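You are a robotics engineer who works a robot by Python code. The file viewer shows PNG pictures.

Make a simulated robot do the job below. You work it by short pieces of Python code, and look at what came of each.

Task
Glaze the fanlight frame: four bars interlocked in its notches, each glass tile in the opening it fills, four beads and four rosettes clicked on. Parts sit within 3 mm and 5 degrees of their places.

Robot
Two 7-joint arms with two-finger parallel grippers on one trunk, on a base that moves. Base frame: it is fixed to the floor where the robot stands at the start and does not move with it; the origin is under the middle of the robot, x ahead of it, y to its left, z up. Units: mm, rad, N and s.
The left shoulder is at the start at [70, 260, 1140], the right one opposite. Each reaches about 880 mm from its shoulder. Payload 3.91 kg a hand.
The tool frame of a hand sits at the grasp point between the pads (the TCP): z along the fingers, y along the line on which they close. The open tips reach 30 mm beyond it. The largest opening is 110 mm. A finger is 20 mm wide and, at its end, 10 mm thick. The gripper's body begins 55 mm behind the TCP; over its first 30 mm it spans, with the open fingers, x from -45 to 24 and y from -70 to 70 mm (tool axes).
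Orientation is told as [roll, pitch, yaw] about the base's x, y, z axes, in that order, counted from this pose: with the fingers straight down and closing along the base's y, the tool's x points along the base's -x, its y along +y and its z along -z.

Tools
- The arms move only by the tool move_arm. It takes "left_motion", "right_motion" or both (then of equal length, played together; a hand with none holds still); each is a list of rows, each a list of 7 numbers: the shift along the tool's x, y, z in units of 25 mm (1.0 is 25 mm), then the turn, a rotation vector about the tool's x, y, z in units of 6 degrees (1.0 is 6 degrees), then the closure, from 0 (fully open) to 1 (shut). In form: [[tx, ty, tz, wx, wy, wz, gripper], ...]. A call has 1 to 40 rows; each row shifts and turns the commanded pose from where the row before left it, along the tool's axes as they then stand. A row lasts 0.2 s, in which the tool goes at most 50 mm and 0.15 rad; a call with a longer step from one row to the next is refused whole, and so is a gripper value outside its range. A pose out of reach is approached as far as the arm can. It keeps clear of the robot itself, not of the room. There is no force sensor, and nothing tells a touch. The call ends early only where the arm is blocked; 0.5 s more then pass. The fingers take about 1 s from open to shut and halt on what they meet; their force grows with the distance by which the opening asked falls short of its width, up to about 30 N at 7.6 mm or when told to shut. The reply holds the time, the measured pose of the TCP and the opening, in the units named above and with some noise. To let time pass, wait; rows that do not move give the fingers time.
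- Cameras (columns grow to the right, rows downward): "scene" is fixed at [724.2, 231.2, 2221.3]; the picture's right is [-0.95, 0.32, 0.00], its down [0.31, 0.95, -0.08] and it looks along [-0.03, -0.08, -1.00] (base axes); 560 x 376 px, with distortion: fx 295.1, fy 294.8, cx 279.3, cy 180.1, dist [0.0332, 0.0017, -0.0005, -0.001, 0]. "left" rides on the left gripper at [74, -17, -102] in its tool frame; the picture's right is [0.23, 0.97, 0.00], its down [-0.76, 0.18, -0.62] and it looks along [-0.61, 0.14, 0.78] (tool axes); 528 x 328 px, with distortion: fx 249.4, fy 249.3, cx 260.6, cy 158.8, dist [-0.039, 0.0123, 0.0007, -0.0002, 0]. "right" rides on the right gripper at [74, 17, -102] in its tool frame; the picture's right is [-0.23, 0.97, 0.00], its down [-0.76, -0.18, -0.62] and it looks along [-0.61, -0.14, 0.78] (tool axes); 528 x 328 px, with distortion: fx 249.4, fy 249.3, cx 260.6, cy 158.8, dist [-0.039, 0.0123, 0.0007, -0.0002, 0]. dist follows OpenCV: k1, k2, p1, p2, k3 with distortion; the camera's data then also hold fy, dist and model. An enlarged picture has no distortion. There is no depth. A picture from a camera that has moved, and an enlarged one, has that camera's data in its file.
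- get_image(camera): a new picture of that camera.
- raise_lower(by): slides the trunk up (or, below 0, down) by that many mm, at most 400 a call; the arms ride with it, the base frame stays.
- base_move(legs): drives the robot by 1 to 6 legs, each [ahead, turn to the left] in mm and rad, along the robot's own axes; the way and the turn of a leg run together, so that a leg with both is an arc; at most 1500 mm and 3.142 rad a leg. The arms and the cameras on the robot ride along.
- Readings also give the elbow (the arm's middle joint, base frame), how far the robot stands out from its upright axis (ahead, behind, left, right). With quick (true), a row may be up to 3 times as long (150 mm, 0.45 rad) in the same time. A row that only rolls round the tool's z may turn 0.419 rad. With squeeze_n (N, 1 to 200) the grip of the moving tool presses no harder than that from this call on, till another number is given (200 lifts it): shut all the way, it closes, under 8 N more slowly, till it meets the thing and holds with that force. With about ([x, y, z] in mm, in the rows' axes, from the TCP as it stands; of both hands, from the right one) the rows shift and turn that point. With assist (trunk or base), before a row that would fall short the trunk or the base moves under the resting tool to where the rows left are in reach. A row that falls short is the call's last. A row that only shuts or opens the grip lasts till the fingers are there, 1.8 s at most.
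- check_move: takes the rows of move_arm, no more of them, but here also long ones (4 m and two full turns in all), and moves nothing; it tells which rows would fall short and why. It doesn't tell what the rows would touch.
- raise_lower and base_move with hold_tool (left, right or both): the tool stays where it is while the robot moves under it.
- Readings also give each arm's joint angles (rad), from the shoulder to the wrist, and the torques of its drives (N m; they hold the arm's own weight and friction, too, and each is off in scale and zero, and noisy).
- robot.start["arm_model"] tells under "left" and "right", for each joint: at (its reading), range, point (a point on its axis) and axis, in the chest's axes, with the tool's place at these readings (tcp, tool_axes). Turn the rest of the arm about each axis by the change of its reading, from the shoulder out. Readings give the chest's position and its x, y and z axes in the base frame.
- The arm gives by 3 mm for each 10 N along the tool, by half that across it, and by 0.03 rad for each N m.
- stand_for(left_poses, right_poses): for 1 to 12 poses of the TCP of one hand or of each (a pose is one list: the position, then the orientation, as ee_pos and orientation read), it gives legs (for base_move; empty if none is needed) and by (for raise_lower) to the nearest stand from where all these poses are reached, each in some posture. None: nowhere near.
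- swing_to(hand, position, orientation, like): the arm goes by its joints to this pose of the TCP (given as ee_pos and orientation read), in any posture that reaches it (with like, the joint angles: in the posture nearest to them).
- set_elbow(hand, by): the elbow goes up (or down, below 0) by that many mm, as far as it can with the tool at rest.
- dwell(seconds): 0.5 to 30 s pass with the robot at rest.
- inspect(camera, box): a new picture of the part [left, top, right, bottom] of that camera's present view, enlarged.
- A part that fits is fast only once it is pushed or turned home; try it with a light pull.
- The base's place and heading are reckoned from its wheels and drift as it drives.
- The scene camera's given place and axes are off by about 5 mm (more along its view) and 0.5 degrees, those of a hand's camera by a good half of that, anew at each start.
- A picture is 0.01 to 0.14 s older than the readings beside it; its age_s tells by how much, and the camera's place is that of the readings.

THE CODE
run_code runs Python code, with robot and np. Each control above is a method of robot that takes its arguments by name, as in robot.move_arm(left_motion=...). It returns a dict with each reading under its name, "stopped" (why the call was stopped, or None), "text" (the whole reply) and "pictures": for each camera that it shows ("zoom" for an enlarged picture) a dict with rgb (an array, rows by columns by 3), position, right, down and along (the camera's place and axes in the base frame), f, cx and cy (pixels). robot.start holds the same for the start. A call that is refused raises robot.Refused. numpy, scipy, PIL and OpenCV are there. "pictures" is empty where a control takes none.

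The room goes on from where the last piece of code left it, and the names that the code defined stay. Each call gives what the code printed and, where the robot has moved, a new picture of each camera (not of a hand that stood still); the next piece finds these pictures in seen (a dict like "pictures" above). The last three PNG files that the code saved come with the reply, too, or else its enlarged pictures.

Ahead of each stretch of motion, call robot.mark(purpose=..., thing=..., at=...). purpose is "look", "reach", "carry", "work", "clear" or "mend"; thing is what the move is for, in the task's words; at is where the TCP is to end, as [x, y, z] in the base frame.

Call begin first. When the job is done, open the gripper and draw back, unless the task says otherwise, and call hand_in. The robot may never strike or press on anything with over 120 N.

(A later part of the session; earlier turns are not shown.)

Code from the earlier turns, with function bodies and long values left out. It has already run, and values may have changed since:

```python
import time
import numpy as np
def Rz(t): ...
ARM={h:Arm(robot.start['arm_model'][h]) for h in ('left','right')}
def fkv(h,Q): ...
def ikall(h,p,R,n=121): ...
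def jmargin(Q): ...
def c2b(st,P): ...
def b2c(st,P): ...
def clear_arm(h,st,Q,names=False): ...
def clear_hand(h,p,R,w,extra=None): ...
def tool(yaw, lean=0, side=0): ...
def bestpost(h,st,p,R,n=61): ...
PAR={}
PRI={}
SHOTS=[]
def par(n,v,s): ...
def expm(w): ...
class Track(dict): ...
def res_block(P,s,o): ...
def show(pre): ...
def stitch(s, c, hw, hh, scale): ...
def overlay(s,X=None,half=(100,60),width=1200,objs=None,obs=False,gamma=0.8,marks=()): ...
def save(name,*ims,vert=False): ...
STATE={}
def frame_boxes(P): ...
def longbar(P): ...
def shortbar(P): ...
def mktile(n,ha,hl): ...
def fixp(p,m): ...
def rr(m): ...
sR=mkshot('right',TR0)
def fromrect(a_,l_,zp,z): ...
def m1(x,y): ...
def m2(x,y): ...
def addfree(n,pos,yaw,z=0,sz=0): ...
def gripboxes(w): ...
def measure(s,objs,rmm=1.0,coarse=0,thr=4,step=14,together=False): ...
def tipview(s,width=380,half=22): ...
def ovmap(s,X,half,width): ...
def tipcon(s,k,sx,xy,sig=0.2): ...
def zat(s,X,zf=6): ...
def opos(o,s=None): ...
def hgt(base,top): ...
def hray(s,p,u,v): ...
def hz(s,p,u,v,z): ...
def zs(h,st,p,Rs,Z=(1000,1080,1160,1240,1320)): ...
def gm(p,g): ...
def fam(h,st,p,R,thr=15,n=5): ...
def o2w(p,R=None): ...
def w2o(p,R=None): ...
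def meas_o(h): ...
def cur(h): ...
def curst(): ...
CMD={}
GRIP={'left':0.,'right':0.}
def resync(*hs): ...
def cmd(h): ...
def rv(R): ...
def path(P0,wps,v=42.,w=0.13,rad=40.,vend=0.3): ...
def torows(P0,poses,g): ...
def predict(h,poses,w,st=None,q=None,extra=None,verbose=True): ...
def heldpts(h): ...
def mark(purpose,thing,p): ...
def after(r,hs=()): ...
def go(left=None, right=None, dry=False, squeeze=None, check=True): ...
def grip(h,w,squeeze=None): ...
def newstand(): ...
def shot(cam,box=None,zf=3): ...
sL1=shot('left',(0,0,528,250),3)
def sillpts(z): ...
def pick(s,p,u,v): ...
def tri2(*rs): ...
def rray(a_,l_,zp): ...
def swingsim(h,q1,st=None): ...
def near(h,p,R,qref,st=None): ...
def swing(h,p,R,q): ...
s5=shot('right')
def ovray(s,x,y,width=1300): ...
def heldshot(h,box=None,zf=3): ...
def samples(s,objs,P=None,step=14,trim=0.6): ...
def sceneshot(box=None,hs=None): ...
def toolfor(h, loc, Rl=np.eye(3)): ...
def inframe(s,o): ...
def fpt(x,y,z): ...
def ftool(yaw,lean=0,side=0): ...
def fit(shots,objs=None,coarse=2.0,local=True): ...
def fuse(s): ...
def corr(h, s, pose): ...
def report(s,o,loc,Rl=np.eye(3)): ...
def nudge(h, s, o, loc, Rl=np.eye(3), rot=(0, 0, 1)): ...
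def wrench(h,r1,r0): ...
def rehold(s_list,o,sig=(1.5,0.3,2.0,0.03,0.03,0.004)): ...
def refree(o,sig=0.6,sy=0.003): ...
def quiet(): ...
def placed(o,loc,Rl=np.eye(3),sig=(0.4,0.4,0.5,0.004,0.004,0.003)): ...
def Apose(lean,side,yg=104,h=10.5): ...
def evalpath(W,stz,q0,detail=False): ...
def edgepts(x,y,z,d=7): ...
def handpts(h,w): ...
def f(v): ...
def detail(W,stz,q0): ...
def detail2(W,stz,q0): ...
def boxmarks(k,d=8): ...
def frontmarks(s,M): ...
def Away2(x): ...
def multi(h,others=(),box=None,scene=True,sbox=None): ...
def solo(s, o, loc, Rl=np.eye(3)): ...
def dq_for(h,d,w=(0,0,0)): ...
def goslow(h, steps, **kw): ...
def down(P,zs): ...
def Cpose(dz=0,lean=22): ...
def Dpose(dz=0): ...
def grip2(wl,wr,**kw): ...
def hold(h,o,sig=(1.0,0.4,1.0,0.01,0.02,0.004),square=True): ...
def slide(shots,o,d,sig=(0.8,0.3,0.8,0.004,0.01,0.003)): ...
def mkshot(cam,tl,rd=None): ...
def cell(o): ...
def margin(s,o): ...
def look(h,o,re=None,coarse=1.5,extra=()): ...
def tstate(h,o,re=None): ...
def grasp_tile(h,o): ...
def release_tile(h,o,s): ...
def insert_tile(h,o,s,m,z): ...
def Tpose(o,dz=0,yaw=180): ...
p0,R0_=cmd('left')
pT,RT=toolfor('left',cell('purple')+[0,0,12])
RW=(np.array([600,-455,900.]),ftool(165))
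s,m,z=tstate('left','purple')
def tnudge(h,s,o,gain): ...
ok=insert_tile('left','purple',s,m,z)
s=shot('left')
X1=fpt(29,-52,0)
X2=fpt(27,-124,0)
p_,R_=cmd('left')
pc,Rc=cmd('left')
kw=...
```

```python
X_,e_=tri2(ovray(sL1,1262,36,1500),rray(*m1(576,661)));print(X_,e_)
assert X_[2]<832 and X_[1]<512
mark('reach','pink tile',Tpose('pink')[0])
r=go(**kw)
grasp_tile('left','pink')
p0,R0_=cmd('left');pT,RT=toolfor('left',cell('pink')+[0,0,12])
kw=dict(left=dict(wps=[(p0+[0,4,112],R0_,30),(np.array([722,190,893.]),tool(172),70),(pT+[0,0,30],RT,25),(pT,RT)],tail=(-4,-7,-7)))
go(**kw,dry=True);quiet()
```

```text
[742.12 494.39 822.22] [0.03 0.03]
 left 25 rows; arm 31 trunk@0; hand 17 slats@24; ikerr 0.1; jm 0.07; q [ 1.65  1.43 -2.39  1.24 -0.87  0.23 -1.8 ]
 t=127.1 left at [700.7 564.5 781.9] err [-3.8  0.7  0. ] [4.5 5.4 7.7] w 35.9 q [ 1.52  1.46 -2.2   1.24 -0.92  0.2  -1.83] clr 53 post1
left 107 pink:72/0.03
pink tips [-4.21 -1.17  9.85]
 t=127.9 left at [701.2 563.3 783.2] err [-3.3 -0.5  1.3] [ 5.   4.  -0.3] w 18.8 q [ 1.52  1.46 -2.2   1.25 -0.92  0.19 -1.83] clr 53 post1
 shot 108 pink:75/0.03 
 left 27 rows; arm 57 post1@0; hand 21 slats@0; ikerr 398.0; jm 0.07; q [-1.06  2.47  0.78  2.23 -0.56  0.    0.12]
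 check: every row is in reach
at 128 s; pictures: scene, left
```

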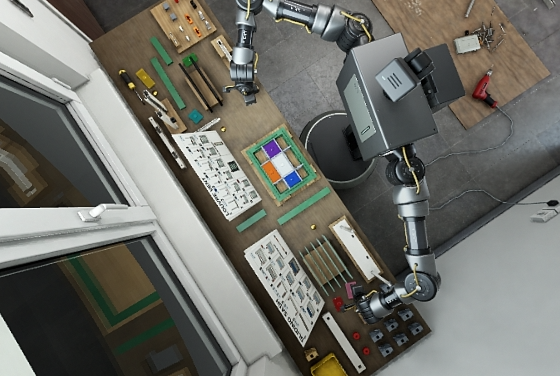

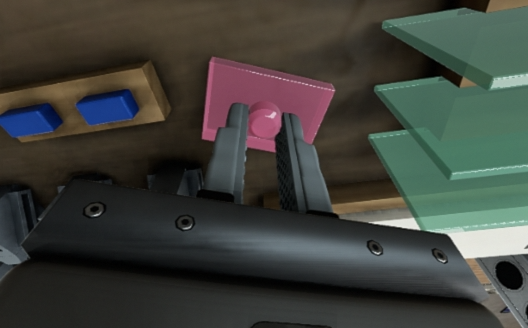

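```python
Qm=expm(np.array([-3.5,-3,-7])*1e-3);pm,Rm=cmd('left');CMD['left']=w2o(p_+Qm.T@(pm-(p_+[0.3,1.0,-0.8]))+[0.3,0.7,-0.6],Qm.T@Rm);print(cur('left')[0]-cmd('left')[0])
p0,R0_=cmd('left');pT,RT=toolfor('left',cell('pink')+[0,0,12])
mark('carry','pink tile',toolfor('left',cell('pink')+[0,0,-10])[0])
r=go(left=dict(wps=[(p0+[8,4,108],R0_,30),(np.array([730,190,890.]),tool(172),70),(pT+[0,0,30],RT,25),(pT,RT)],tail=(-4,-7,-7)))
s,m,z=tstate('left','pink');save('v.png',overlay(s,None,width=1000))
```

```text
[ 2.29 -0.67 -1.46]
 left 27 rows; arm 32 trunk@25; hand 21 slats@0; ikerr 0.0; jm 0.06; q [ 1.49 -0.14 -1.93  1.21 -1.22  0.05  0.06]
 t=133.6 left at [ 696.5 -223.6  814.4] err [-1.4 -0.6  0.6] [-6.9  0.9 -8.6] w 18.8 q [ 1.52 -0.14 -1.97  1.23 -1.18  0.08  0.08] clr 32 trunk
 shot 109 F:356/0.13 pink:75/0.04 pink off [-1.73 -0.53  5.47] rot mrad [-6.5  1.5 -8. ]
   margin [-1.07  0.15] corners z [5.21 5.67 5.28 5.74]
at 134 s; pictures: scene, left, v.png
```

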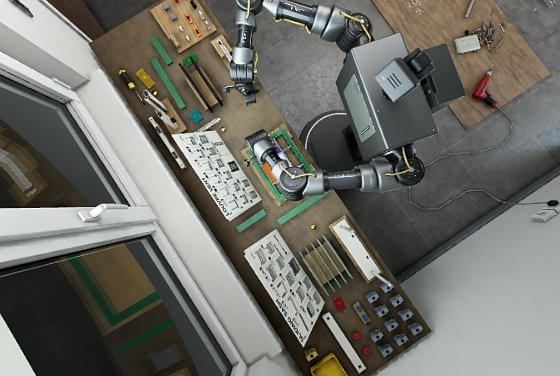

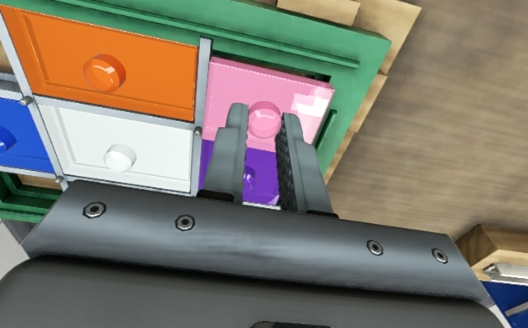

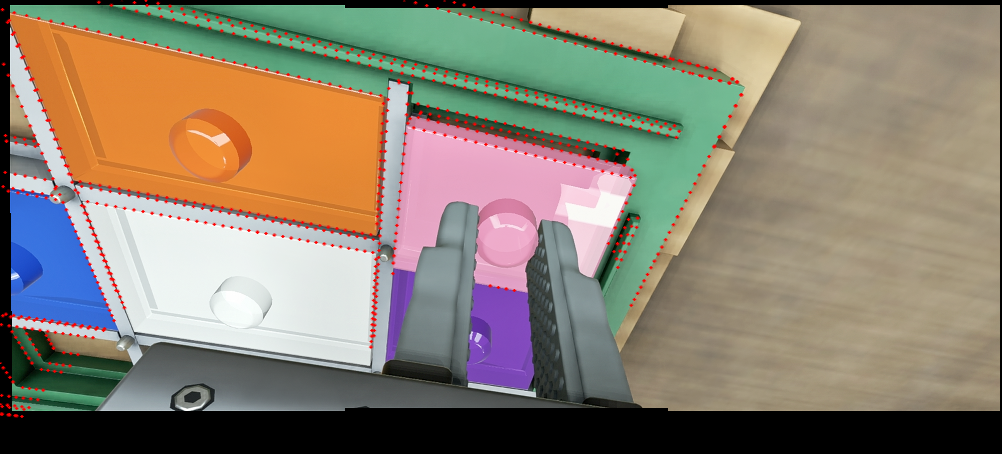

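```python
mark('work','pink tile',toolfor('left',cell('pink')+[0,0,-10])[0])
ok=insert_tile('left','pink',s,m,z);ok=ok or (inframe(SHOTS[-1],'pink')[0][2]<-7.8);print(ok)
if ok:
    release_tile('left','pink',SHOTS[-1]);pc,Rc=cmd('left')
    kw=dict(left=dict(wps=[(pc+[0,0,50],Rc,25),(np.array([745,170,890.]),tool(175),80),Tpose('red',108)+(35,),Tpose('red',0)],w=36,wfrom=1,vend=0.2))
    go(**kw,dry=True)
quiet()
```

```text
t=134.3 left at [ 698.9 -224.8  810.5] err [-0.2 -2.  -0.5] [-5.9  1.9 -3.5] w 18.8 q [ 1.51 -0.14 -1.97  1.22 -1.18  0.08  0.08] clr 32 trunk
 shot 110 F:344/0.12 pink:75/0.03 pink off [0.32 0.57 2.58] rot mrad [-5.1  2.2  0.7]
   margin [0.6 0.3] corners z [2.35 2.71 2.46 2.82]
 t=135.2 left at [ 697.2 -223.6  805.2] err [-1.8 -0.7 -0.5] [-5.9  1.9 -3.5] w 18.8 q [ 1.5  -0.14 -1.98  1.21 -1.17  0.08  0.08] clr 32 trunk
 shot 111 F:340/0.12 pink:52/0.03 pink off [-0.19  0.44 -3.67] rot mrad [-2.8 -3.2  0.7]
   margin [0.73 0.42] corners z [-3.69 -3.49 -3.85 -3.65]
 t=136.0 left at [ 699.4 -221.9  798.9] err [0.3 1.2 0.4] [-3.9  0.9 -3.6] w 18.8 q [ 1.48 -0.14 -1.99  1.19 -1.16  0.08  0.07] clr 31 trunk
 shot 112 F:342/0.12 pink:27/0.01 pink off [ 0.34  0.33 -9.95] rot mrad [-4.5 -1.1 -0.2]
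   margin [0.6  0.54] corners z [-10.08  -9.77 -10.14  -9.82]
True
 t=136.8 left at [ 699.5 -222.1  798.7] err [0.4 1.  0.2] [-3.9  0.9 -3.6] w 28.0 q [ 1.48 -0.15 -1.99  1.19 -1.16  0.08  0.07] clr 31 trunk
 left 25 rows; arm 32 trunk@0; hand 24 SS@24; ikerr 0.1; jm 0.18; q [ 1.37  1.12 -2.24  0.67 -0.89  0.56 -1.71]
 check: every row is in reach
at 137 s; pictures: scene, left
```

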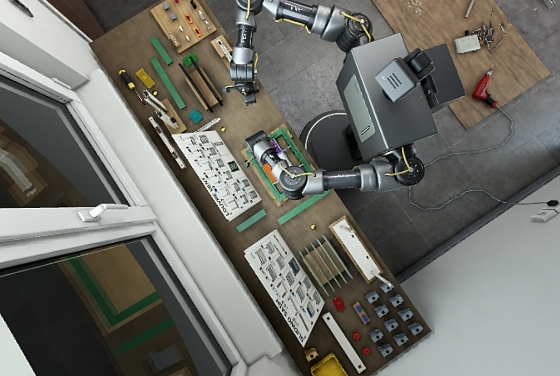

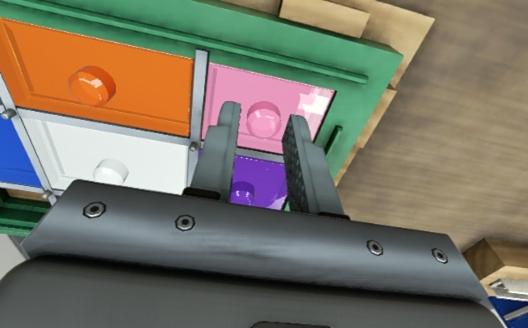

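```python
mark('reach','red tile',Tpose('red')[0])
r=go(**kw)
grasp_tile('left','red')
p0,R0_=cmd('left');pT,RT=toolfor('left',cell('red')+[0,0,12])
mark('carry','red tile',toolfor('left',cell('red')+[0,0,-10])[0])
r=go(left=dict(wps=[(p0+[-5,3,108],R0_,30),(np.array([715,200,890.]),tool(175),70),(pT+[0,0,30],RT,25),(pT,RT)],tail=(-4,-7,-7)))
s,m,z=tstate('left','red');save('v.png',overlay(s,None,width=1000))
```

```text
left 25 rows; arm 32 trunk@0; hand 24 SS@24; ikerr 0.1; jm 0.18; q [ 1.37  1.12 -2.24  0.67 -0.89  0.56 -1.71]
 t=142.4 left at [795.2 577.8 781.3] err [ 1.3  0.4 -0.6] [-0.2 -1.4  0.7] w 35.6 q [ 1.3   1.1  -2.14  0.58 -0.94  0.56 -1.78] clr 87 slats
left 113 red:55/0.10
red tips [0.53 1.04 8.89]
 t=143.2 left at [795.2 577.6 781.4] err [ 1.3  0.2 -0.5] [ 0.6 -2.6 -8.3] w 18.9 q [ 1.3   1.1  -2.14  0.59 -0.94  0.56 -1.79] clr 87 slats
 shot 114 red:52/0.09 
 left 24 rows; arm 85 trunk@22; hand 31 slats@5; ikerr 0.1; jm 0.13; q [ 1.45  0.25 -1.94  2.16 -1.3  -0.31  0.58]
 t=148.2 left at [578.3 -39.4 811.9] err [ 0.   0.7 -1.2] [-1.2 -5.  -8.5] w 18.9 q [ 1.51  0.22 -2.06  2.16 -1.18 -0.32  0.58] clr 82 trunk
 shot 115 F:447/0.06 red:53/0.06 red off [-0.22  0.7   4.42] rot mrad [-5.6 -1.9 -4. ]
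   margin [0.67 0.34] corners z [4.3  4.62 4.22 4.54]
at 148 s; pictures: scene, left, v.png
```

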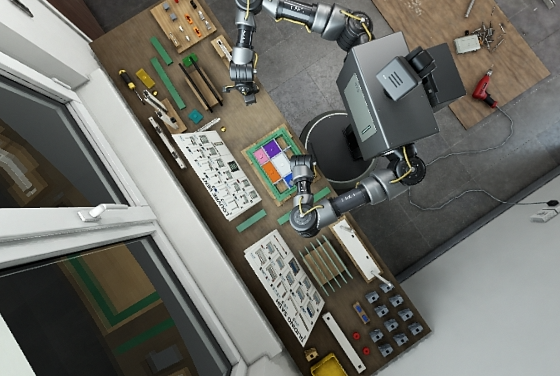

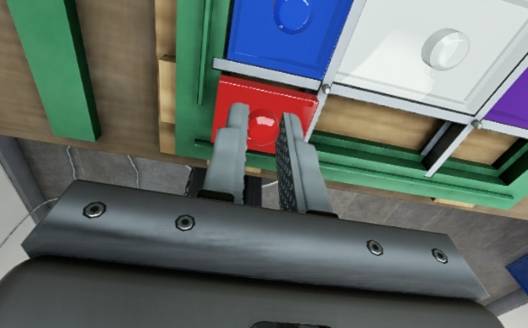

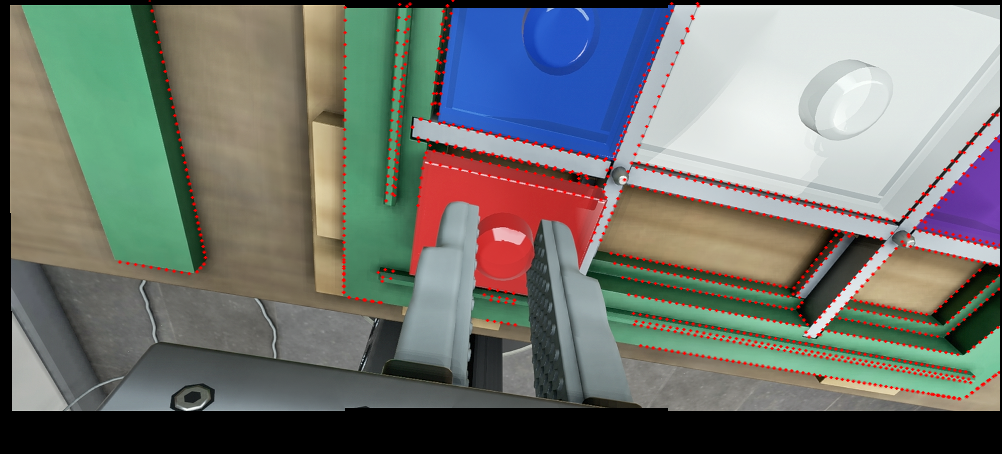

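```python
mark('work','red tile',toolfor('left',cell('red')+[0,0,-10])[0])
ok=insert_tile('left','red',s,m,z);ok=ok or (inframe(SHOTS[-1],'red')[0][2]<-7.8);print(ok)
if ok: release_tile('left','red',SHOTS[-1])
TK=[('teal',[860,-580,782],[tool(101)]),('tealpl',fpt(61,94,30),[tool(90)]),('yellow',[962,-884,782],[tool(187)]),('yelpl',fpt(-65,6,30),[tool(180)]),('green',[722,-838,782],[tool(-90)]),('grpl',fpt(-65,-88,30),[tool(180)]),
 ('E3',[881,-800,775],[tool(88),tool(-92)]),('E3pl',fpt(97,0,35),[tool(90),tool(-90)]),('E4',[816,-961,775],[tool(90),tool(-90)]),('E4pl',fpt(0,-134,35),[tool(180)]),('R3',[964,-793,775],[tool(90),tool(135)]),('pin',fpt(32,-49,35),[tool(180)])]
res=[];t0=time.time()
for a0,l0 in ((205,-380),(205,-460),(250,-400),(250,-460),(290,-420),(290,-480),(340,-450),(340,-510)):
  for hd in (15,25,35,45,55):
    for z_ in (1130,1200):
        st=[a0,l0,np.radians(hd),z_];sc_=[max(bestpost('right',st,p,R,25)[0] for R in Rs) for n,p,Rs in TK];res.append((min(sc_),a0,l0,hd,z_,np.round(sc_).astype(int).tolist()))
for x in sorted(res,key=lambda x:-x[0])[:14]: print(x)
print(time.time()-t0);quiet()
```

```text
t=149.0 left at [577.8 -39.8 806.3] err [-0.5  0.5  0.4] [-1.2 -5.  -9.7] w 18.9 q [ 1.49  0.22 -2.06  2.14 -1.17 -0.33  0.56] clr 81 trunk
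 shot 116 F:447/0.08 red:53/0.10 red off [ 0.02  0.56 -1.62] rot mrad [-11.   -0.6  -5.5]
   margin [0.83 0.45] corners z [-1.93 -1.29 -1.95 -1.32]
 t=149.9 left at [579.  -39.8 797.9] err [0.7 0.7 1.2] [ -5.2 -10.   -1.9] w 18.9 q [ 1.47  0.22 -2.07  2.12 -1.16 -0.35  0.55] clr 81 trunk
 shot 117 F:434/0.08 red:32/0.03 red off [ 0.23  0.19 -9.46] rot mrad [-8.1 -4.9  4.6]
   margin [0.65 0.83] corners z [-9.59 -9.12 -9.79 -9.32]
True
 t=150.7 left at [577.5 -38.7 798. ] err [-0.8  1.8  1.3] [ 0.9 -2.1 -1.9] w 27.7 q [ 1.47  0.22 -2.07  2.12 -1.16 -0.34  0.55] clr 81 trunk
(np.float64(25.549333333333337), 250, -400, 55, 1200, [50, 77, 37, 74, 37, 49, 49, 74, 87, 35, 26, 74])
(np.float64(25.34209506468025), 205, -380, 45, 1130, [48, 68, 37, 73, 37, 50, 50, 74, 87, 45, 25, 74])
(np.float64(24.942172473648327), 205, -380, 35, 1130, [45, 29, 38, 50, 37, 70, 52, 69, 87, 74, 25, 75])
(np.float64(24.78077557149831), 205, -380, 45, 1200, [46, 65, 50, 73, 37, 74, 52, 76, 87, 71, 25, 74])
(np.float64(24.739824314611894), 205, -460, 55, 1200, [47, 71, 47, 77, 37, 74, 51, 74, 87, 74, 25, 74])
(np.float64(24.03462435305177), 250, -400, 45, 1200, [46, 54, 47, 56, 37, 73, 50, 77, 87, 65, 24, 75])
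(np.float64(23.627800602472988), 205, -380, 55, 1200, [48, 76, 45, 74, 37, 47, 49, 74, 87, 42, 24, 74])
(np.float64(23.279498320064093), 205, -460, 45, 1200, [43, 25, 46, 51, 37, 74, 52, 73, 87, 74, 23, 77])
(np.float64(22.387201884542904), 290, -420, 55, 1200, [48, 74, 52, 65, 37, 56, 47, 75, 87, 35, 22, 74])
(np.float64(21.42096817431137), 250, -460, 55, 1200, [48, 68, 53, 70, 37, 74, 49, 76, 87, 69, 21, 74])
(np.float64(20.839820981214615), 205, -380, 35, 1200, [42, 22, 50, 48, 37, 70, 54, 67, 87, 74, 21, 75])
(np.float64(20.774487621141134), 205, -460, 55, 1130, [49, 74, 57, 77, 37, 70, 50, 74, 87, 59, 21, 74])
(np.float64(20.481509197614557), 250, -400, 45, 1130, [49, 56, 57, 56, 37, 52, 48, 74, 87, 39, 20, 74])
(np.float64(20.20154946130883), 290, -420, 45, 1200, [47, 43, 57, 43, 37, 54, 48, 76, 87, 65, 20, 75])
3.2089881896972656
at 151 s; pictures: scene, left
```

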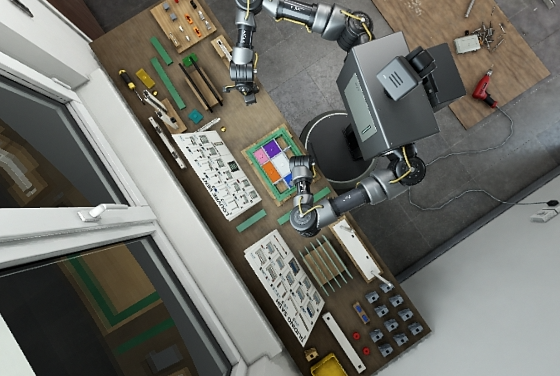

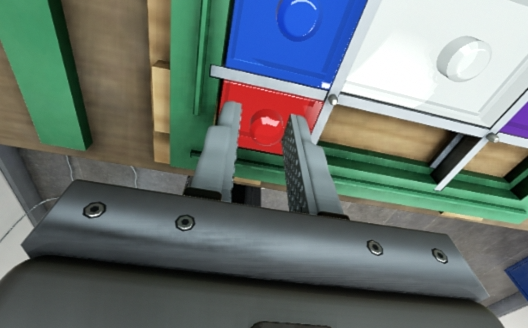

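```python
st=curst();print(st)
for uv in ((1015,161),(975,153),(1060,168),(1010,148),(1105,190)):
    t,d=ovray(s5,*uv);print(uv,[b2c(st[:3]+[0],t+d*(z_-t[2])/d[2]).round().tolist() for z_ in (0,80,160)])
P=np.array([[a_,l_,0] for a_ in (510,545) for l_ in (-112,-147)],float)
zat(sR,[525,-130,30],5)
save('v.png',overlay(s5,c2b(st[:3]+[0],np.array([0,-270,100.])),(260,170),700,objs=[],gamma=0.5,marks=[c2b(st[:3]+[0],np.array([[284*np.cos(u),284*np.sin(u),0] for u in np.linspace(0,6.28,90)]))]),overlay(sR,[525,-130,40],(110,80),600,objs=[],gamma=0.5,marks=[P]))
```

```text
[np.float64(203.46477198319968), np.float64(-57.47858445289448), np.float64(-0.276125176049781), np.float64(1209.6053597599275)]
(1015, 161) [[-54.0, -241.0, 0.0], [-5.0, -264.0, 80.0], [44.0, -286.0, 160.0]]
(975, 153) [[21.0, -251.0, 0.0], [64.0, -273.0, 80.0], [107.0, -295.0, 160.0]]
(1060, 168) [[-139.0, -232.0, 0.0], [-83.0, -256.0, 80.0], [-28.0, -279.0, 160.0]]
(1010, 148) [[-36.0, -262.0, 0.0], [11.0, -283.0, 80.0], [59.0, -304.0, 160.0]]
(1105, 190) [[-238.0, -197.0, 0.0], [-175.0, -223.0, 80.0], [-112.0, -249.0, 160.0]]
at 151 s; pictures: v.png
```

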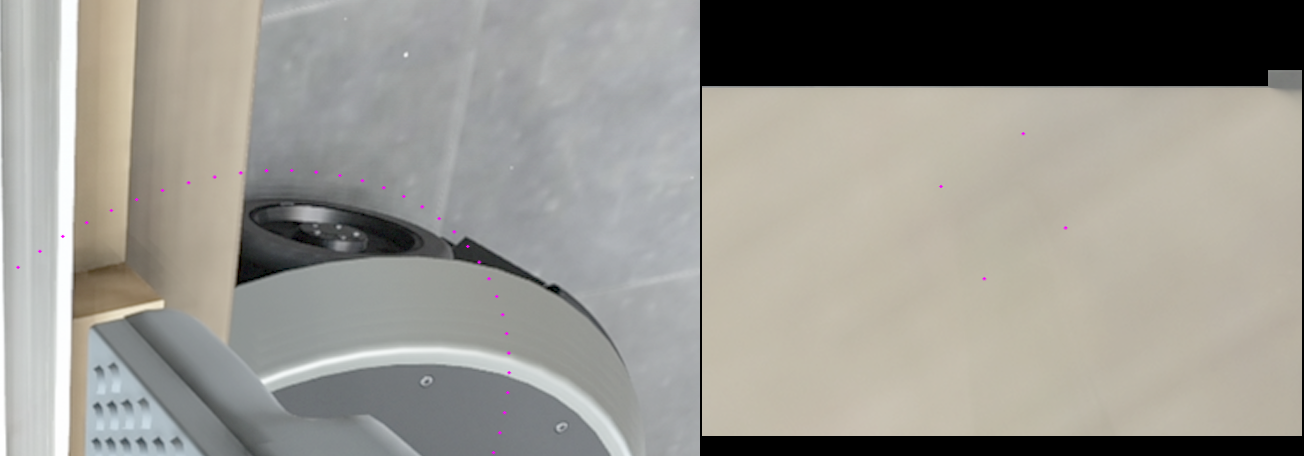

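```python
sR['tiles'].pop()
stR=[208,-398,np.radians(42),st[3]]
def tealpre(dz): return Tpose('teal',dz,90)
pl=(np.array([640,20,1040.]),tool(175))
pt,Rt=tealpre(150);pt=pt+[-75,10,0];pr=(c2b(st,b2c(stR,pt)),Rz(st[2]-stR[2])@Rt);print(pr[0])
pc,Rc=cmd('left')
kw=dict(left=dict(wps=[(pc+[5,0,60],Rc,40),pl]),right=dict(wps=[pr]))
PS=go(**kw,dry=True);Qe={h:predict(h,PS[h],28,verbose=False)[-1] for h in PS}
def sweep(sts,Qe):
    for h,q in Qe.items():
        f=fkv(h,q);o=[]
        for s_ in sts:
            c,nm=clear_arm(h,s_,q,True);o.append((round(float(c[0])),nm[0],clear_hand(h,c2b(s_,f['p'][0]),Rz(s_[2])@f['R'][0],110*(1-GRIP[h]),heldpts(h))))
        print(h,min(o,key=lambda x:x[0])[:2],min(x[2] for x in o))
sts=[[st[0],st[1],t_,st[3]] for t_ in np.linspace(st[2],np.pi/2,30)]+[[st[0],l_,np.pi/2,st[3]] for l_ in np.linspace(st[1],-398,12)]+[[st[0],-398,t_,st[3]] for t_ in np.linspace(np.pi/2,stR[2],14)]
sweep(sts,Qe)
save('v.png',overlay(sR,[525,-130,40],(110,80),600,objs=[],gamma=0.5,marks=[P]))
```

```text
[ 365.51 -637.22  931.84]
 left 9 rows; arm 82 trunk@0; hand 192 LV@0; ikerr 0.0; jm 0.17; q [ 2.05  0.53 -1.83  2.33 -1.28  0.29  0.4 ]
 right 19 rows; arm 138 trunk@0; hand 74 cradle@1; ikerr 12.9; jm 0.06; q [ 2.28  1.47 -2.43  2.2  -1.41 -0.03  1.22]
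 check: every row is in reach
left (118, 'trunk') (np.float64(48.7), 'post2')
right (121, 'post2') (np.float64(33.6), 'plates')
at 151 s; pictures: scene, v.png
```

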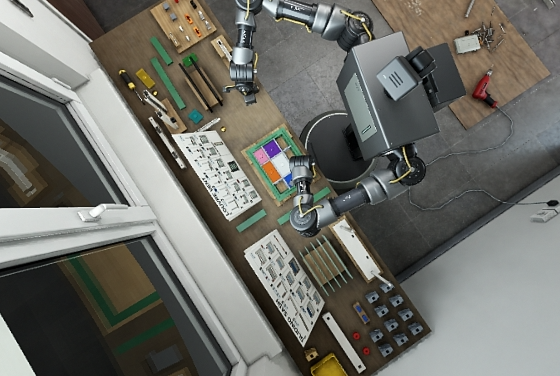

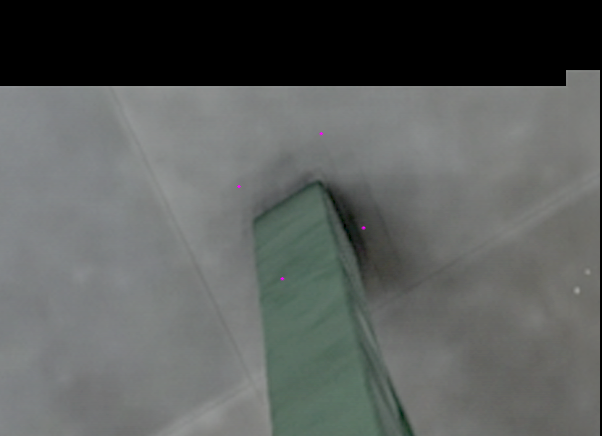

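```python
def seqsim(st,TKs,q=None,h='right',verbose=False):
    p,R=np.array(TKs[0][1],float),TKs[0][2]
    if q is None:
        Q=ikall(h,b2c(st,p+[0,0,110]),Rz(-st[2])@R,81);Q=Q[(Q[:,1]<1.5)&(Q[:,2]<0)]
        if not len(Q): return None
        q=Q[abs(Q[:,4]+1.2).argmin()]
    P0=(p+[0,0,110],R);out=[]
    for n,p,R in TKs:
        p=np.array(p,float);up=np.r_[p[:2],892];a_=np.r_[P0[0][:2],892]
        Ps,_=path(P0,[(a_,P0[1]),(up,R),(p,R)],v=60,w=0.2);Qs=[];er=0
        for pp,RR in Ps: q,e=ARM[h].ik(b2c(st,pp),Rz(-st[2])@RR,q,lim=0.05,it=12);er=max(er,e);Qs.append(q)
        Qs=np.array(Qs);out.append((n,int(clear_arm(h,st,Qs).min()),int(er),round(Qs[:,1].max(),2)));P0=(p,R)
        if verbose: print(n,out[-1],q)
    return out
SEQ=[('teal',[860,-580,782],tool(101)),('pl',fpt(61,94,30),tool(90)),('yellow',[962,-884,782],tool(187)),('pl',fpt(-65,6,30),tool(180)),('green',[722,-838,782],tool(-90)),('pl',fpt(-65,-88,30),tool(180)),('E3',[881,-800,775],tool(88)),('pl',fpt(97,0,35),tool(90)),('E4',[816,-961,775],tool(90)),('pl',fpt(0,-134,35),tool(180)),('R3',[964,-793,775],tool(135))]
for st_ in ([208,-400,np.radians(42),1210],[208,-400,np.radians(35),1210],[235,-420,np.radians(40),1250],[270,-430,np.radians(42),1280],[235,-420,np.radians(35),1240]):
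    print(np.round(st_,2),[x[1:] for x in seqsim(st_,SEQ)])
quiet()
```

```text
[ 208.   -400.      0.73 1210.  ] [(42, 0, np.float64(1.39)), (40, 0, np.float64(1.36)), (38, 0, np.float64(1.61)), (18, 84, np.float64(1.65)), (37, 61, np.float64(2.12)), (56, 266, np.float64(2.43)), (43, 250, np.float64(2.43)), (48, 0, np.float64(1.77)), (87, 0, np.float64(1.99)), (108, 23, np.float64(2.01)), (14, 0, np.float64(1.59))]
[ 208.   -400.      0.61 1210.  ] [(42, 0, np.float64(1.19)), (4, 0, np.float64(1.17)), (10, 0, np.float64(1.36)), (36, 0, np.float64(1.45)), (37, 41, np.float64(1.96)), (56, 354, np.float64(2.22)), (45, 342, np.float64(2.32)), (47, 334, np.float64(2.48)), (87, 320, np.float64(2.48)), (108, 239, np.float64(2.51)), (42, 221, np.float64(2.51))]
[ 235.  -420.     0.7 1250. ] [(42, 0, np.float64(1.32)), (8, 0, np.float64(1.3)), (16, 0, np.float64(1.57)), (35, 0, np.float64(1.65)), (37, 43, np.float64(1.99)), (56, 396, np.float64(2.44)), (44, 379, np.float64(2.44)), (47, 371, np.float64(2.36)), (87, 356, np.float64(2.36)), (108, 258, np.float64(2.48)), (42, 240, np.float64(2.48))]
[ 270.   -430.      0.73 1280.  ] [(42, 0, np.float64(1.38)), (1, 0, np.float64(1.35)), (12, 0, np.float64(1.67)), (31, 0, np.float64(1.71)), (34, 49, np.float64(1.97)), (56, 368, np.float64(2.46)), (43, 351, np.float64(2.46)), (47, 421, np.float64(2.22)), (87, 407, np.float64(2.22)), (108, 404, np.float64(1.99)), (20, 394, np.float64(2.41))]
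[ 235.   -420.      0.61 1240.  ] [(42, 0, np.float64(1.18)), (-1, 36, np.float64(1.16)), (-40, 190, np.float64(0.91)), (-19, 160, np.float64(1.0)), (-20, 263, np.float64(1.94)), (43, 49, np.float64(1.94)), (42, 0, np.float64(1.58)), (43, 0, np.float64(1.57)), (46, 0, np.float64(1.84)), (83, 0, np.float64(1.87)), (15, 0, np.float64(1.39))]
at 151 s; pictures: none, as the robot has not moved
```

```python
def stdscore(st,p,R):
    Q=ikall('right',b2c(st,np.array(p,float)),Rz(-st[2])@R,41);Q=Q[(Q[:,2]<-0.8)&(Q[:,1]<1.55)&(Q[:,4]<0)]
    if not len(Q): return -99
    return np.min([clear_arm('right',st,Q)+12,jmargin(Q)*200,(1.55-Q[:,1])*150],0).max()
res=[]
for a0 in (150,180,210,240,270):
  for l0 in (-310,-340,-370,-400,-430):
    if np.hypot(524-a0,l0+143)<320: continue
    for hd in (20,25,30,35,40):
      for z_ in (1090,1150,1210):
        st_=[a0,l0,np.radians(hd),z_];sc_=[min(stdscore(st_,p,R),stdscore(st_,np.r_[p[:2],860 if n!='pl' else 830],R)) for n,p,R in SEQ];res.append((int(min(sc_)),a0,l0,hd,z_,np.round(sc_).astype(int).tolist()))
for x in sorted(res,key=lambda x:-x[0])[:10]: print(x)
quiet()
```

```text
(-99, 150, -310, 20, 1090, [45, -99, -99, 48, -99, 74, -99, 49, -99, 87, -99])
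(-99, 150, -310, 20, 1150, [48, -99, -99, 49, 13, 74, 8, 48, -99, 85, -99])
(-99, 150, -310, 20, 1210, [48, -99, -99, 46, 17, 74, -99, 41, -99, 86, -99])
(-99, 150, -310, 25, 1090, [41, 30, -99, 60, -99, 83, 16, 68, -99, 81, -99])
(-99, 150, -310, 25, 1150, [48, 23, -99, 61, -99, 86, 41, 69, -99, 81, -99])
(-99, 150, -310, 25, 1210, [49, 11, -99, 60, -99, 85, 28, 65, -99, 83, -99])
(-99, 150, -310, 30, 1090, [30, 51, -99, 74, -99, 65, 16, 74, -99, 74, -99])
(-99, 150, -310, 30, 1150, [45, 50, -99, 74, -99, 77, 34, 74, -99, 75, -99])
(-99, 150, -310, 30, 1210, [49, 43, -99, 74, -99, 81, 58, 81, -99, 79, -99])
(-99, 150, -310, 35, 1090, [16, 70, -99, 84, -99, 47, 1, 74, -99, 58, -99])
at 151 s; pictures: none, as the robot has not moved
```

```python
print([n for n,_,_ in SEQ])
for x in sorted(res,key=lambda x:-sum(min(v,25) for v in x[5]))[:12]: print(x)
st_=[208,-400,np.radians(35),1210]
for n,p,R in (SEQ[4],SEQ[8],SEQ[2]):
    Q=ikall('right',b2c(st_,np.array(p,float)),Rz(-st_[2])@R,15);print(n);print(np.c_[Q,clear_arm('right',st_,Q),c2b(st_,fkv('right',Q)['E'])].round(2))
quiet()
```

```text
['teal', 'pl', 'yellow', 'pl', 'green', 'pl', 'E3', 'pl', 'E4', 'pl', 'R3']
(-99, 240, -310, 25, 1210, [51, 30, -99, 45, -99, 66, 30, 69, 16, 76, 18])
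(-99, 270, -340, 25, 1150, [45, 20, 36, 33, -99, 52, 12, 60, -99, 60, 33])
(-99, 270, -340, 25, 1210, [53, 14, 49, 31, -99, 52, 17, 57, -99, 78, 37])
(-99, 240, -310, 20, 1150, [52, 13, -99, 36, -99, 59, 42, 56, 27, 74, 15])
(-99, 240, -310, 25, 1150, [45, 35, -99, 46, -99, 57, 25, 70, 1, 57, 27])
(-99, 240, -370, 30, 1150, [45, 25, 30, 44, -99, 62, 1, 65, -99, 74, 33])
(-99, 270, -340, 20, 1210, [54, -99, 22, 21, -99, 45, 42, 41, 8, 70, 38])
(-99, 240, -370, 30, 1210, [53, 14, 49, 42, -99, 62, 11, 63, -99, 81, 37])
(-99, 210, -310, 30, 1210, [50, 49, -99, 62, -99, 72, 19, 85, 22, 74, 6])
(-99, 240, -340, 30, 1210, [52, 35, 17, 49, -99, 69, 5, 74, -99, 76, 38])
(-99, 270, -340, 20, 1150, [54, -99, 40, 22, -99, 45, 30, 45, 0, 70, 34])
(-99, 210, -340, 25, 1150, [52, 13, -99, 45, -99, 67, 30, 60, 15, 85, 13])
green
[[  -0.88    1.02    0.79    1.71   -1.46   -0.36   -2.82   37.2   505.53 -917.73 1079.57]
 [  -1.1     1.13    0.78    1.75   -1.25   -0.26   -2.76   37.2   520.61 -927.57 1125.39]
 [   2.75    1.29    2.2     1.83   -0.21    0.     -2.37   37.2   665.95 -849.47 1276.56]
 [   2.42    1.21    2.33    1.83    0.      0.01   -2.28   37.2   696.9  -816.38 1281.38]
 [   2.18    1.11    2.37    1.83    0.21    0.     -2.2    37.2   725.04 -780.87 1276.56]
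 [   1.98    1.01    2.36    1.83    0.42   -0.02   -2.11   37.2   749.04 -744.51 1262.26]
 [   1.81    0.92    2.32    1.81    0.63   -0.05   -2.03   37.2   767.68 -708.96 1238.94]
 [   1.64    0.82    2.26    1.8     0.83   -0.1    -1.95   37.2   779.79 -676.   1207.39]
 [   1.48    0.74    2.18    1.77    1.04   -0.17   -1.88   37.2   784.38 -647.53 1168.91]
 [   1.32    0.66    2.08    1.75    1.25   -0.26   -1.8    37.2   780.74 -625.56 1125.39]
 [   1.16    0.59    1.97    1.71    1.46   -0.36   -1.74   37.2   768.78 -612.1  1079.57]
 [   2.26    2.12   -2.35    1.71   -1.46   -0.36   -2.82   37.2   505.53 -917.73 1079.57]
 [   2.05    2.01   -2.36    1.75   -1.25   -0.26   -2.76   37.2   520.61 -927.57 1125.39]
 [   1.77    1.91   -2.31    1.77   -1.04   -0.17   -2.69   37.2   542.87 -927.91 1168.91]
 [   1.38    1.82   -2.12    1.8    -0.83   -0.1    -2.61   37.2   570.35 -919.16 1207.39]
 [   0.78    1.77   -1.73    1.81   -0.63   -0.05   -2.53   37.2   601.16 -902.3  1238.94]
 [   0.11    1.78   -1.25    1.83   -0.42   -0.02   -2.45   37.2   633.55 -878.6  1262.26]
 [  -0.4     1.85   -0.94    1.83   -0.21    0.     -2.37   37.2   665.95 -849.47 1276.56]
 [  -0.73    1.94   -0.81    1.83    0.      0.01   -2.28   37.2   696.9  -816.38 1281.38]
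 [  -0.97    2.03   -0.77    1.83    0.21    0.     -2.2    37.2   725.04 -780.87 1276.56]]
E4
[[  -0.3     1.14    0.69    0.7    -1.46   -0.53   -0.5    87.26  601.79 -871.93 1069.74]
 [  -0.54    1.3     0.33    0.86   -1.25   -0.03   -0.22   87.26  607.08 -886.45 1116.35]
 [  -0.75    1.41    0.21    0.97   -1.04    0.2    -0.02   87.26  616.84 -888.43 1149.43]
 [  -1.09    1.5     0.29    1.04   -0.83    0.34    0.16   87.26  629.05 -884.22 1175.11]
 [   1.79    1.23    2.56    1.14    0.42    0.47    1.11   87.26  714.24 -805.87 1208.53]
 [   1.65    1.18    2.51    1.1     0.63    0.42    1.27   87.26  724.96 -790.84 1194.67]
 [   1.49    1.12    2.44    1.04    0.83    0.34    1.44   87.26  732.8  -776.82 1175.11]
 [   1.33    1.06    2.34    0.97    1.04    0.2     1.62   87.26  736.59 -764.47 1149.43]
 [   1.13    1.      2.17    0.86    1.25   -0.03    1.83   87.26  734.27 -754.79 1116.35]
 [   0.85    0.92    1.82    0.7     1.46   -0.53    2.11   87.26  719.57 -750.   1069.74]
 [   2.84    2.     -2.45    0.7    -1.46   -0.53   -0.5    87.26  601.79 -871.93 1069.74]
 [   0.28    1.6    -1.29    1.1    -0.63    0.42    0.33   87.26  642.79 -875.9  1194.67]
 [  -0.64    1.66   -0.56    1.14   -0.42    0.47    0.49   87.26  657.45 -864.67 1208.53]
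 [  -0.89    1.73   -0.49    1.16   -0.21    0.5     0.65   87.26  672.48 -851.37 1216.83]
 [  -1.06    1.79   -0.5     1.17    0.      0.51    0.8    87.26  687.35 -836.72 1219.59]
 [   0.08    0.88    1.51    0.7    -1.46   -1.6    -1.03   86.51  608.22 -816.6   992.65]
 [   0.16    0.78    1.61    0.86   -1.25   -1.77   -1.31   60.52  611.1  -787.43  966.13]
 [   0.18    0.72    1.6     0.97   -1.04   -1.8    -1.52   47.59  609.33 -771.13  951.37]
 [   0.18    0.68    1.56    1.04   -0.83   -1.81   -1.7    41.13  605.95 -760.27  940.96]
 [   0.17    0.66    1.51    1.1    -0.63   -1.81   -1.87   38.11  602.1  -753.05  933.43]
 [   0.16    0.64    1.45    1.14   -0.42   -1.8    -2.03   33.83  598.52 -748.69  928.26]
 [   0.15    0.63    1.4     1.16   -0.21   -1.8    -2.19   29.88  595.71 -746.7   925.22]
 [   0.14    0.62    1.33    1.17    0.     -1.8    -2.34   26.96  594.14 -746.69  924.22]
 [   0.13    0.63    1.27    1.16    0.21   -1.8    -2.49   24.87  594.21 -748.26  925.22]
 [   0.13    0.64    1.21    1.14    0.42   -1.8    -2.65   23.66  596.29 -750.99  928.26]
 [   0.13    0.66    1.14    1.1     0.63   -1.81   -2.81   23.7   600.77 -754.43  933.43]
 [   0.14    0.69    1.08    1.04    0.83   -1.81   -2.98   25.63  608.13 -758.02  940.96]
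 [   0.22    0.77    0.99    0.86    1.25   -1.77    2.92   35.37  635.44 -762.23  966.13]
 [   0.36    0.82    1.05    0.7     1.46   -1.6     2.64   53.88  664.49 -758.34  992.65]]
yellow
[[   1.19    1.11   -2.41    0.42   -0.63    0.87   -1.22   38.2   739.29 -747.17 1119.21]
 [   0.5     0.86    0.92    0.56   -0.42   -1.51    2.88   53.19  690.6  -750.49 1019.35]
 [   0.5     0.82    0.93    0.62   -0.21   -1.55    2.69   49.49  690.37 -739.61 1009.46]
 [   0.52    0.8     0.9     0.64    0.     -1.56    2.5    46.12  693.1  -731.31 1006.53]
 [   0.55    0.8     0.87    0.62    0.21   -1.55    2.32   43.1   698.84 -724.71 1009.46]
 [   0.6     0.8     0.83    0.56    0.42   -1.51    2.13   40.44  708.29 -719.33 1019.35]
 [   0.71    0.83    0.82    0.42    0.63   -1.42    1.92   38.2   723.47 -716.26 1042.41]]
at 151 s; pictures: none, as the robot has not moved
```

```python
SEQ2=[('teal',[860,-580,782],tool(101)),('pl',fpt(61,94,30),tool(90)),('yellow',[962,-884,782],tool(7)),('pl',fpt(-65,6,30),tool(0)),('green',[722,-838,782],tool(-90)),('pl',fpt(-65,-88,30),tool(0)),('E3',[881,-800,775],tool(88)),('pl',fpt(97,0,35),tool(90)),('E4',[816,-961,775],tool(-90)),('pl',fpt(0,-134,35),tool(0)),('R3',[964,-793,775],tool(-10))]
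def qdown(st,p,R):
    Q=ikall('right',b2c(st,np.array(p,float)),Rz(-st[2])@R,81);Q=Q[(Q[:,5]<-0.9)&(Q[:,1]<1.3)]
    return Q[abs(Q[:,4]).argmin()] if len(Q) else None
for st_ in ([208,-400,np.radians(42),1210],[230,-390,np.radians(40),1260],[250,-400,np.radians(45),1290],[250,-400,np.radians(55),1290],[290,-430,np.radians(50),1330]):
    print(np.round(st_,2),[tuple(float(y) for y in x[1:3]) for x in seqsim(st_,SEQ2,qdown(st_,[860,-580,892],tool(101)))])
LT=[('left',[663,98,775],[tool(180),tool(0)]),('left',fpt(-97,0,35),[tool(90),tool(-90)]),('left',[918,13,775],[tool(180)]),('left',fpt(0,134,35),[tool(180)]),('left',[956,587,775],[tool(-90),tool(-120)]),('left',fpt(32,-49,35),[tool(180),tool(-90)]),('right',[780,-447,775],[tool(90),tool(180)]),('right',fpt(-40,-49,35),[tool(90),tool(180)])]
res=[]
for a0,l0 in ((225,20),(235,50),(250,80),(280,90),(300,120),(270,40),(320,130)):
    for hd in (-35,-25,-15,-5):
        for z_ in (1100,1170,1240):
            st_=[a0,l0,np.radians(hd),z_];sc_=[max(bestpost(h,st_,p,R,25)[0] for R in Rs) for h,p,Rs in LT];res.append((int(min(sc_)),a0,l0,hd,z_,int(np.hypot(524-a0,l0+115)),np.round(sc_).astype(int).tolist()))
for x in sorted(res,key=lambda x:-x[0])[:8]: print(x)
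quiet()
```

```text
[ 208.   -400.      0.73 1210.  ] [(42.0, 0.0), (40.0, 0.0), (37.0, 0.0), (0.0, 250.0), (-61.0, 535.0), (-62.0, 447.0), (-44.0, 375.0), (-47.0, 261.0), (-50.0, 308.0), (-64.0, 386.0), (-36.0, 230.0)]
[ 230.  -390.     0.7 1260. ] [(40.0, 0.0), (29.0, 0.0), (34.0, 0.0), (23.0, 229.0), (-4.0, 248.0), (4.0, 216.0), (10.0, 161.0), (13.0, 153.0), (4.0, 200.0), (6.0, 137.0), (-11.0, 212.0)]
[ 250.   -400.      0.79 1290.  ] [(37.0, 0.0), (39.0, 0.0), (41.0, 0.0), (41.0, 225.0), (9.0, 226.0), (-8.0, 341.0), (-7.0, 346.0), (-1.0, 105.0), (-1.0, 126.0), (-16.0, 685.0), (7.0, 123.0)]
Traceback (most recent call last):
  File "code110", line 7, in <module>
    print(np.round(st_,2),[tuple(float(y) for y in x[1:3]) for x in seqsim(st_,SEQ2,qdown(st_,[860,-580,892],tool(101)))])
                                                                    ~~~~~~^^^^^^^^^^^^^^^^^^^^^^^^^^^^^^^^^^^^^^^^^^^^^^
TypeError: 'NoneType' object is not iterable
at 151 s; pictures: none, as the robot has not moved
```

```python
def emu(h,stN,wps):
    st=curst();Ps=[];P0=cmd(h)
    for p,R in wps:
        P=(c2b(st,b2c(stN,np.array(p,float))),Rz(st[2]-stN[2])@R)
        if np.linalg.norm(rv(P0[1].T@P[1]))>2.5: print('big turn')
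        Ps.append(P);P0=P
    try: return robot.check_move(**{h+'_motion':torows(cmd(h),Ps,[GRIP[h]]*len(Ps))})['text']
    except Exception as e: return str(e)
def trip(i,SEQ,prev=None):
    (n,p,R),(n2,p2,R2)=SEQ[i],SEQ[i+1];p=np.array(p,float);p2=np.array(p2,float)
    w=[] if prev is None else [(np.r_[prev[1][:2],860],prev[2])]
    return w+[(np.r_[p[:2],905],R),(p,R),(np.r_[p[:2],905],R),(np.r_[p2[:2],860],R2),(p2,R2)]
for stN in ([208,-400,np.radians(42),1210],[240,-370,np.radians(32),1200],[270,-340,np.radians(27),1200]):
    print(stN)
    for i in (0,2,4,6,8): print('  ',SEQ[i][0],emu('right',stN,trip(i,SEQ,SEQ[i-1] if i else None))[:230])
LT=[('left',[663,98,775],[tool(180),tool(0)]),('left',fpt(-97,0,35),[tool(90),tool(-90)]),('left',[918,13,775],[tool(180)]),('left',fpt(0,134,35),[tool(180)]),('left',[956,587,775],[tool(-90),tool(-120)]),('left',fpt(32,-49,35),[tool(180),tool(-90)]),('right',[780,-447,775],[tool(90),tool(180)]),('right',fpt(-40,-49,35),[tool(90),tool(180)])]
res=[]
for a0,l0 in ((225,20),(235,50),(250,80),(280,90),(300,120),(270,40),(320,130)):
    for hd in (-35,-25,-15,-5):
        for z_ in (1100,1170,1240):
            st_=[a0,l0,np.radians(hd),z_];sc_=[max(bestpost(h,st_,p,R,25)[0] for R in Rs) for h,p,Rs in LT];res.append((int(min(sc_)),a0,l0,hd,z_,int(np.hypot(524-a0,l0+115)),np.round(sc_).astype(int).tolist()))
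for x in sorted(res,key=lambda x:-x[0])[:8]: print(x)
quiet()
```

```text
[208, -400, np.float64(0.7330382858376184), 1210]
   teal every row is in reach
   yellow every row is in reach
   green right hand would fall short: row 2, 3, 5, 6 (row 2: joint 3, 4 at its end (1 is at the shoulder); short by 449.0 mm and 0.977 rad; another posture of the arm reaches the last pose; with assist the robot looks for a place from whic
   E3 every row is in reach
   E4 every row is in reach
[240, -370, np.float64(0.5585053606381855), 1200]
   teal every row is in reach
   yellow right hand would fall short: row 5, 6 (row 5: the arm would meet the other arm; short by 5.0 mm and 0.0 rad; another posture of the arm reaches the last pose; with assist the robot looks for a place from which the rows are in reac
   green right hand would fall short: row 1, 2, 3, 4, 5 (row 1: the arm would meet the other arm; short by 4.0 mm and 0.0 rad; another posture of the arm reaches the last pose; with assist the robot looks for a place from which the rows ar
   E3 every row is in reach
   E4 every row is in reach
[270, -340, np.float64(0.47123889803846897), 1200]
   teal every row is in reach
   yellow right hand would fall short: row 5, 6 (row 5: the arm would meet the other arm; short by 30.0 mm and 0.0 rad; the last pose is in reach with the trunk moved by -300.0 mm; with assist the robot looks for a place from which the rows
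   green right hand would fall short: row 1, 2, 3, 4, 5 (row 1: the arm would meet the other arm; short by 27.0 mm and 0.035 rad; another posture of the arm reaches the last pose; with assist the robot looks for a place from which the rows
   E3 right hand would fall short: row 5, 6 (row 5: joint 1, 2 at its end (1 is at the shoulder); short by 270.0 mm and 0.017 rad; another posture of the arm reaches the last pose; with assist the robot looks for a place from which the 
   E4 right hand would fall short: row 5 (row 5: joint 3, 4 at its end (1 is at the shoulder); short by 262.0 mm and 0.576 rad; another posture of the arm reaches the last pose; with assist the robot looks for a place from which the row
(2, 280, 90, -35, 1170, 318, [23, 28, 10, 51, 3, 47, 38, 56])
(2, 280, 90, -25, 1170, 318, [51, 10, 7, 62, 2, 18, 68, 75])
(0, 280, 90, -25, 1240, 318, [74, 5, 11, 62, 0, 10, 68, 74])
(0, 300, 120, -35, 1170, 324, [28, 18, 9, 62, 1, 33, 47, 69])
(-1, 250, 80, -25, 1100, 336, [35, 20, 9, 69, -1, 26, 48, 74])
(-1, 300, 120, -25, 1170, 324, [57, -1, 5, 50, 0, 4, 73, 74])
(-1, 320, 130, -35, 1170, 318, [26, 11, 3, 59, -2, 27, 54, 74])
(-2, 300, 120, -35, 1100, 324, [1, 20, 7, 41, -3, 34, 51, 69])
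at 151 s; pictures: scene
```

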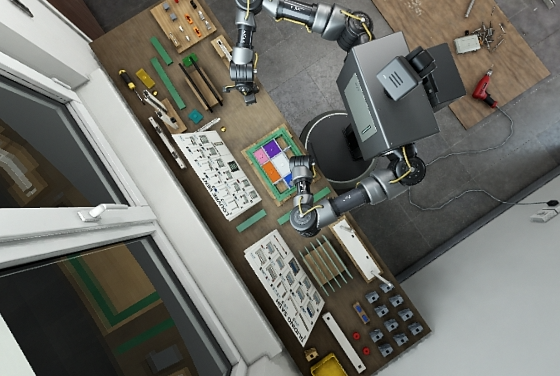

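```python
mark('reach','teal tile',Tpose('teal',0,90)[0])
r=go(**kw)
st=curst();legs=[[0,float(np.pi/2-st[2])],[float(-398-st[1]),0],[0,float(np.radians(42)-np.pi/2)]];print(legs)
sweep(sts,{h:np.array(r[h+'_joint angles']) for h in ('left','right')})
st_before=st;rel={h:(b2c(st,cmd(h)[0]),Rz(-st[2])@cmd(h)[1]) for h in CMD};errs={h:(b2c(st,cur(h)[0])-rel[h][0]) for h in CMD};quiet()
```

```text
left 9 rows; arm 82 trunk@0; hand 192 LV@0; ikerr 0.0; jm 0.17; q [ 2.05  0.53 -1.83  2.33 -1.28  0.29  0.4 ]
 right 19 rows; arm 138 trunk@0; hand 74 cradle@1; ikerr 12.9; jm 0.06; q [ 2.28  1.47 -2.43  2.2  -1.41 -0.03  1.22]
 t=155.1 left at [ 640.3   22.  1039. ] err [ 0.3  2.  -1. ] [-6.1 -1.9 -1.3] w 27.9 q [ 2.1   0.53 -1.91  2.34 -1.21  0.28  0.41] clr 117 trunk
 t=155.1 right at [ 365.2 -636.4  931.4] err [-0.3  0.9 -0.4] [1.6 5.2 1.7] w 28.2 q [ 2.43  1.5  -2.53  2.22 -1.46 -0.02  1.21] clr 209 trunk
[[0, 1.8471214371323907], [-339.9742215756145, 0], [0, -0.8377580409572781]]
left (117, 'trunk') (np.float64(48.0), 'post2')
right (129, 'post2') (np.float64(40.9), 'plates')
at 155 s; pictures: scene, right, left
```

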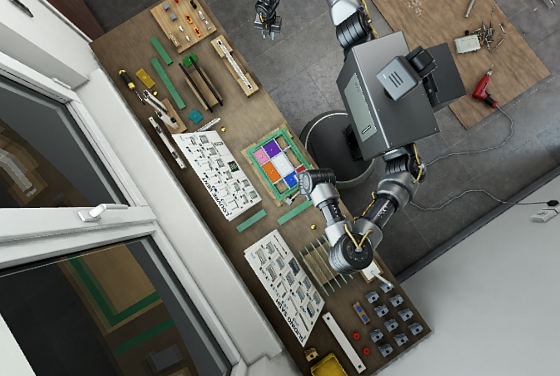

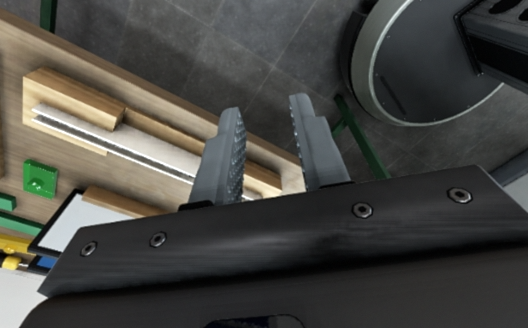

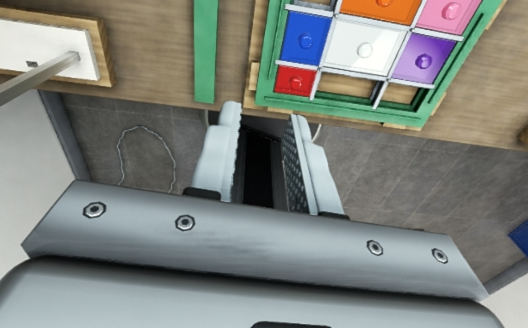

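```python
r=robot.base_move(legs=legs);after(r);print(r['text'][:60],r['robot x, y, heading']);newstand();resync()
print(curst(),cur('left')[0],cur('right')[0],cur('right')[0]-c2b(curst(),rel['right'][0]))
sa=shot('right');sb=shot('left')
objs=[o for o in STATE if STATE[o][0]!='in']
print(measure(sa,objs,1.2,12,together=True));print(measure(sb,objs,1.2,12,together=True))
save('v.png',overlay(sa,None,width=1100),overlay(sb,None,width=1100),vert=True)
```

```text
STOPPED stopped in leg 1: the robot was blocked (the scanner: something stands in the base's way); the commanded pose is now the measured one
time: 163.6
left_ee_pos: [2.5, 390.6, 1039.0]
left_orientati [214.4, 1.3, 1.603]
[np.float64(205.74915238249747), np.float64(-57.74062582835175), np.float64(1.3302804891324405), np.float64(1210.4)] [ 109.82  374.39 1039.  ] [777.89 123.96 930.7 ] [-0.95  0.94 -1.73]
F:171/1.75[-1.0, 2.0] E1:41/2.30
E1:76/4.40
at 164 s; pictures: scene, right, left, v.png
```

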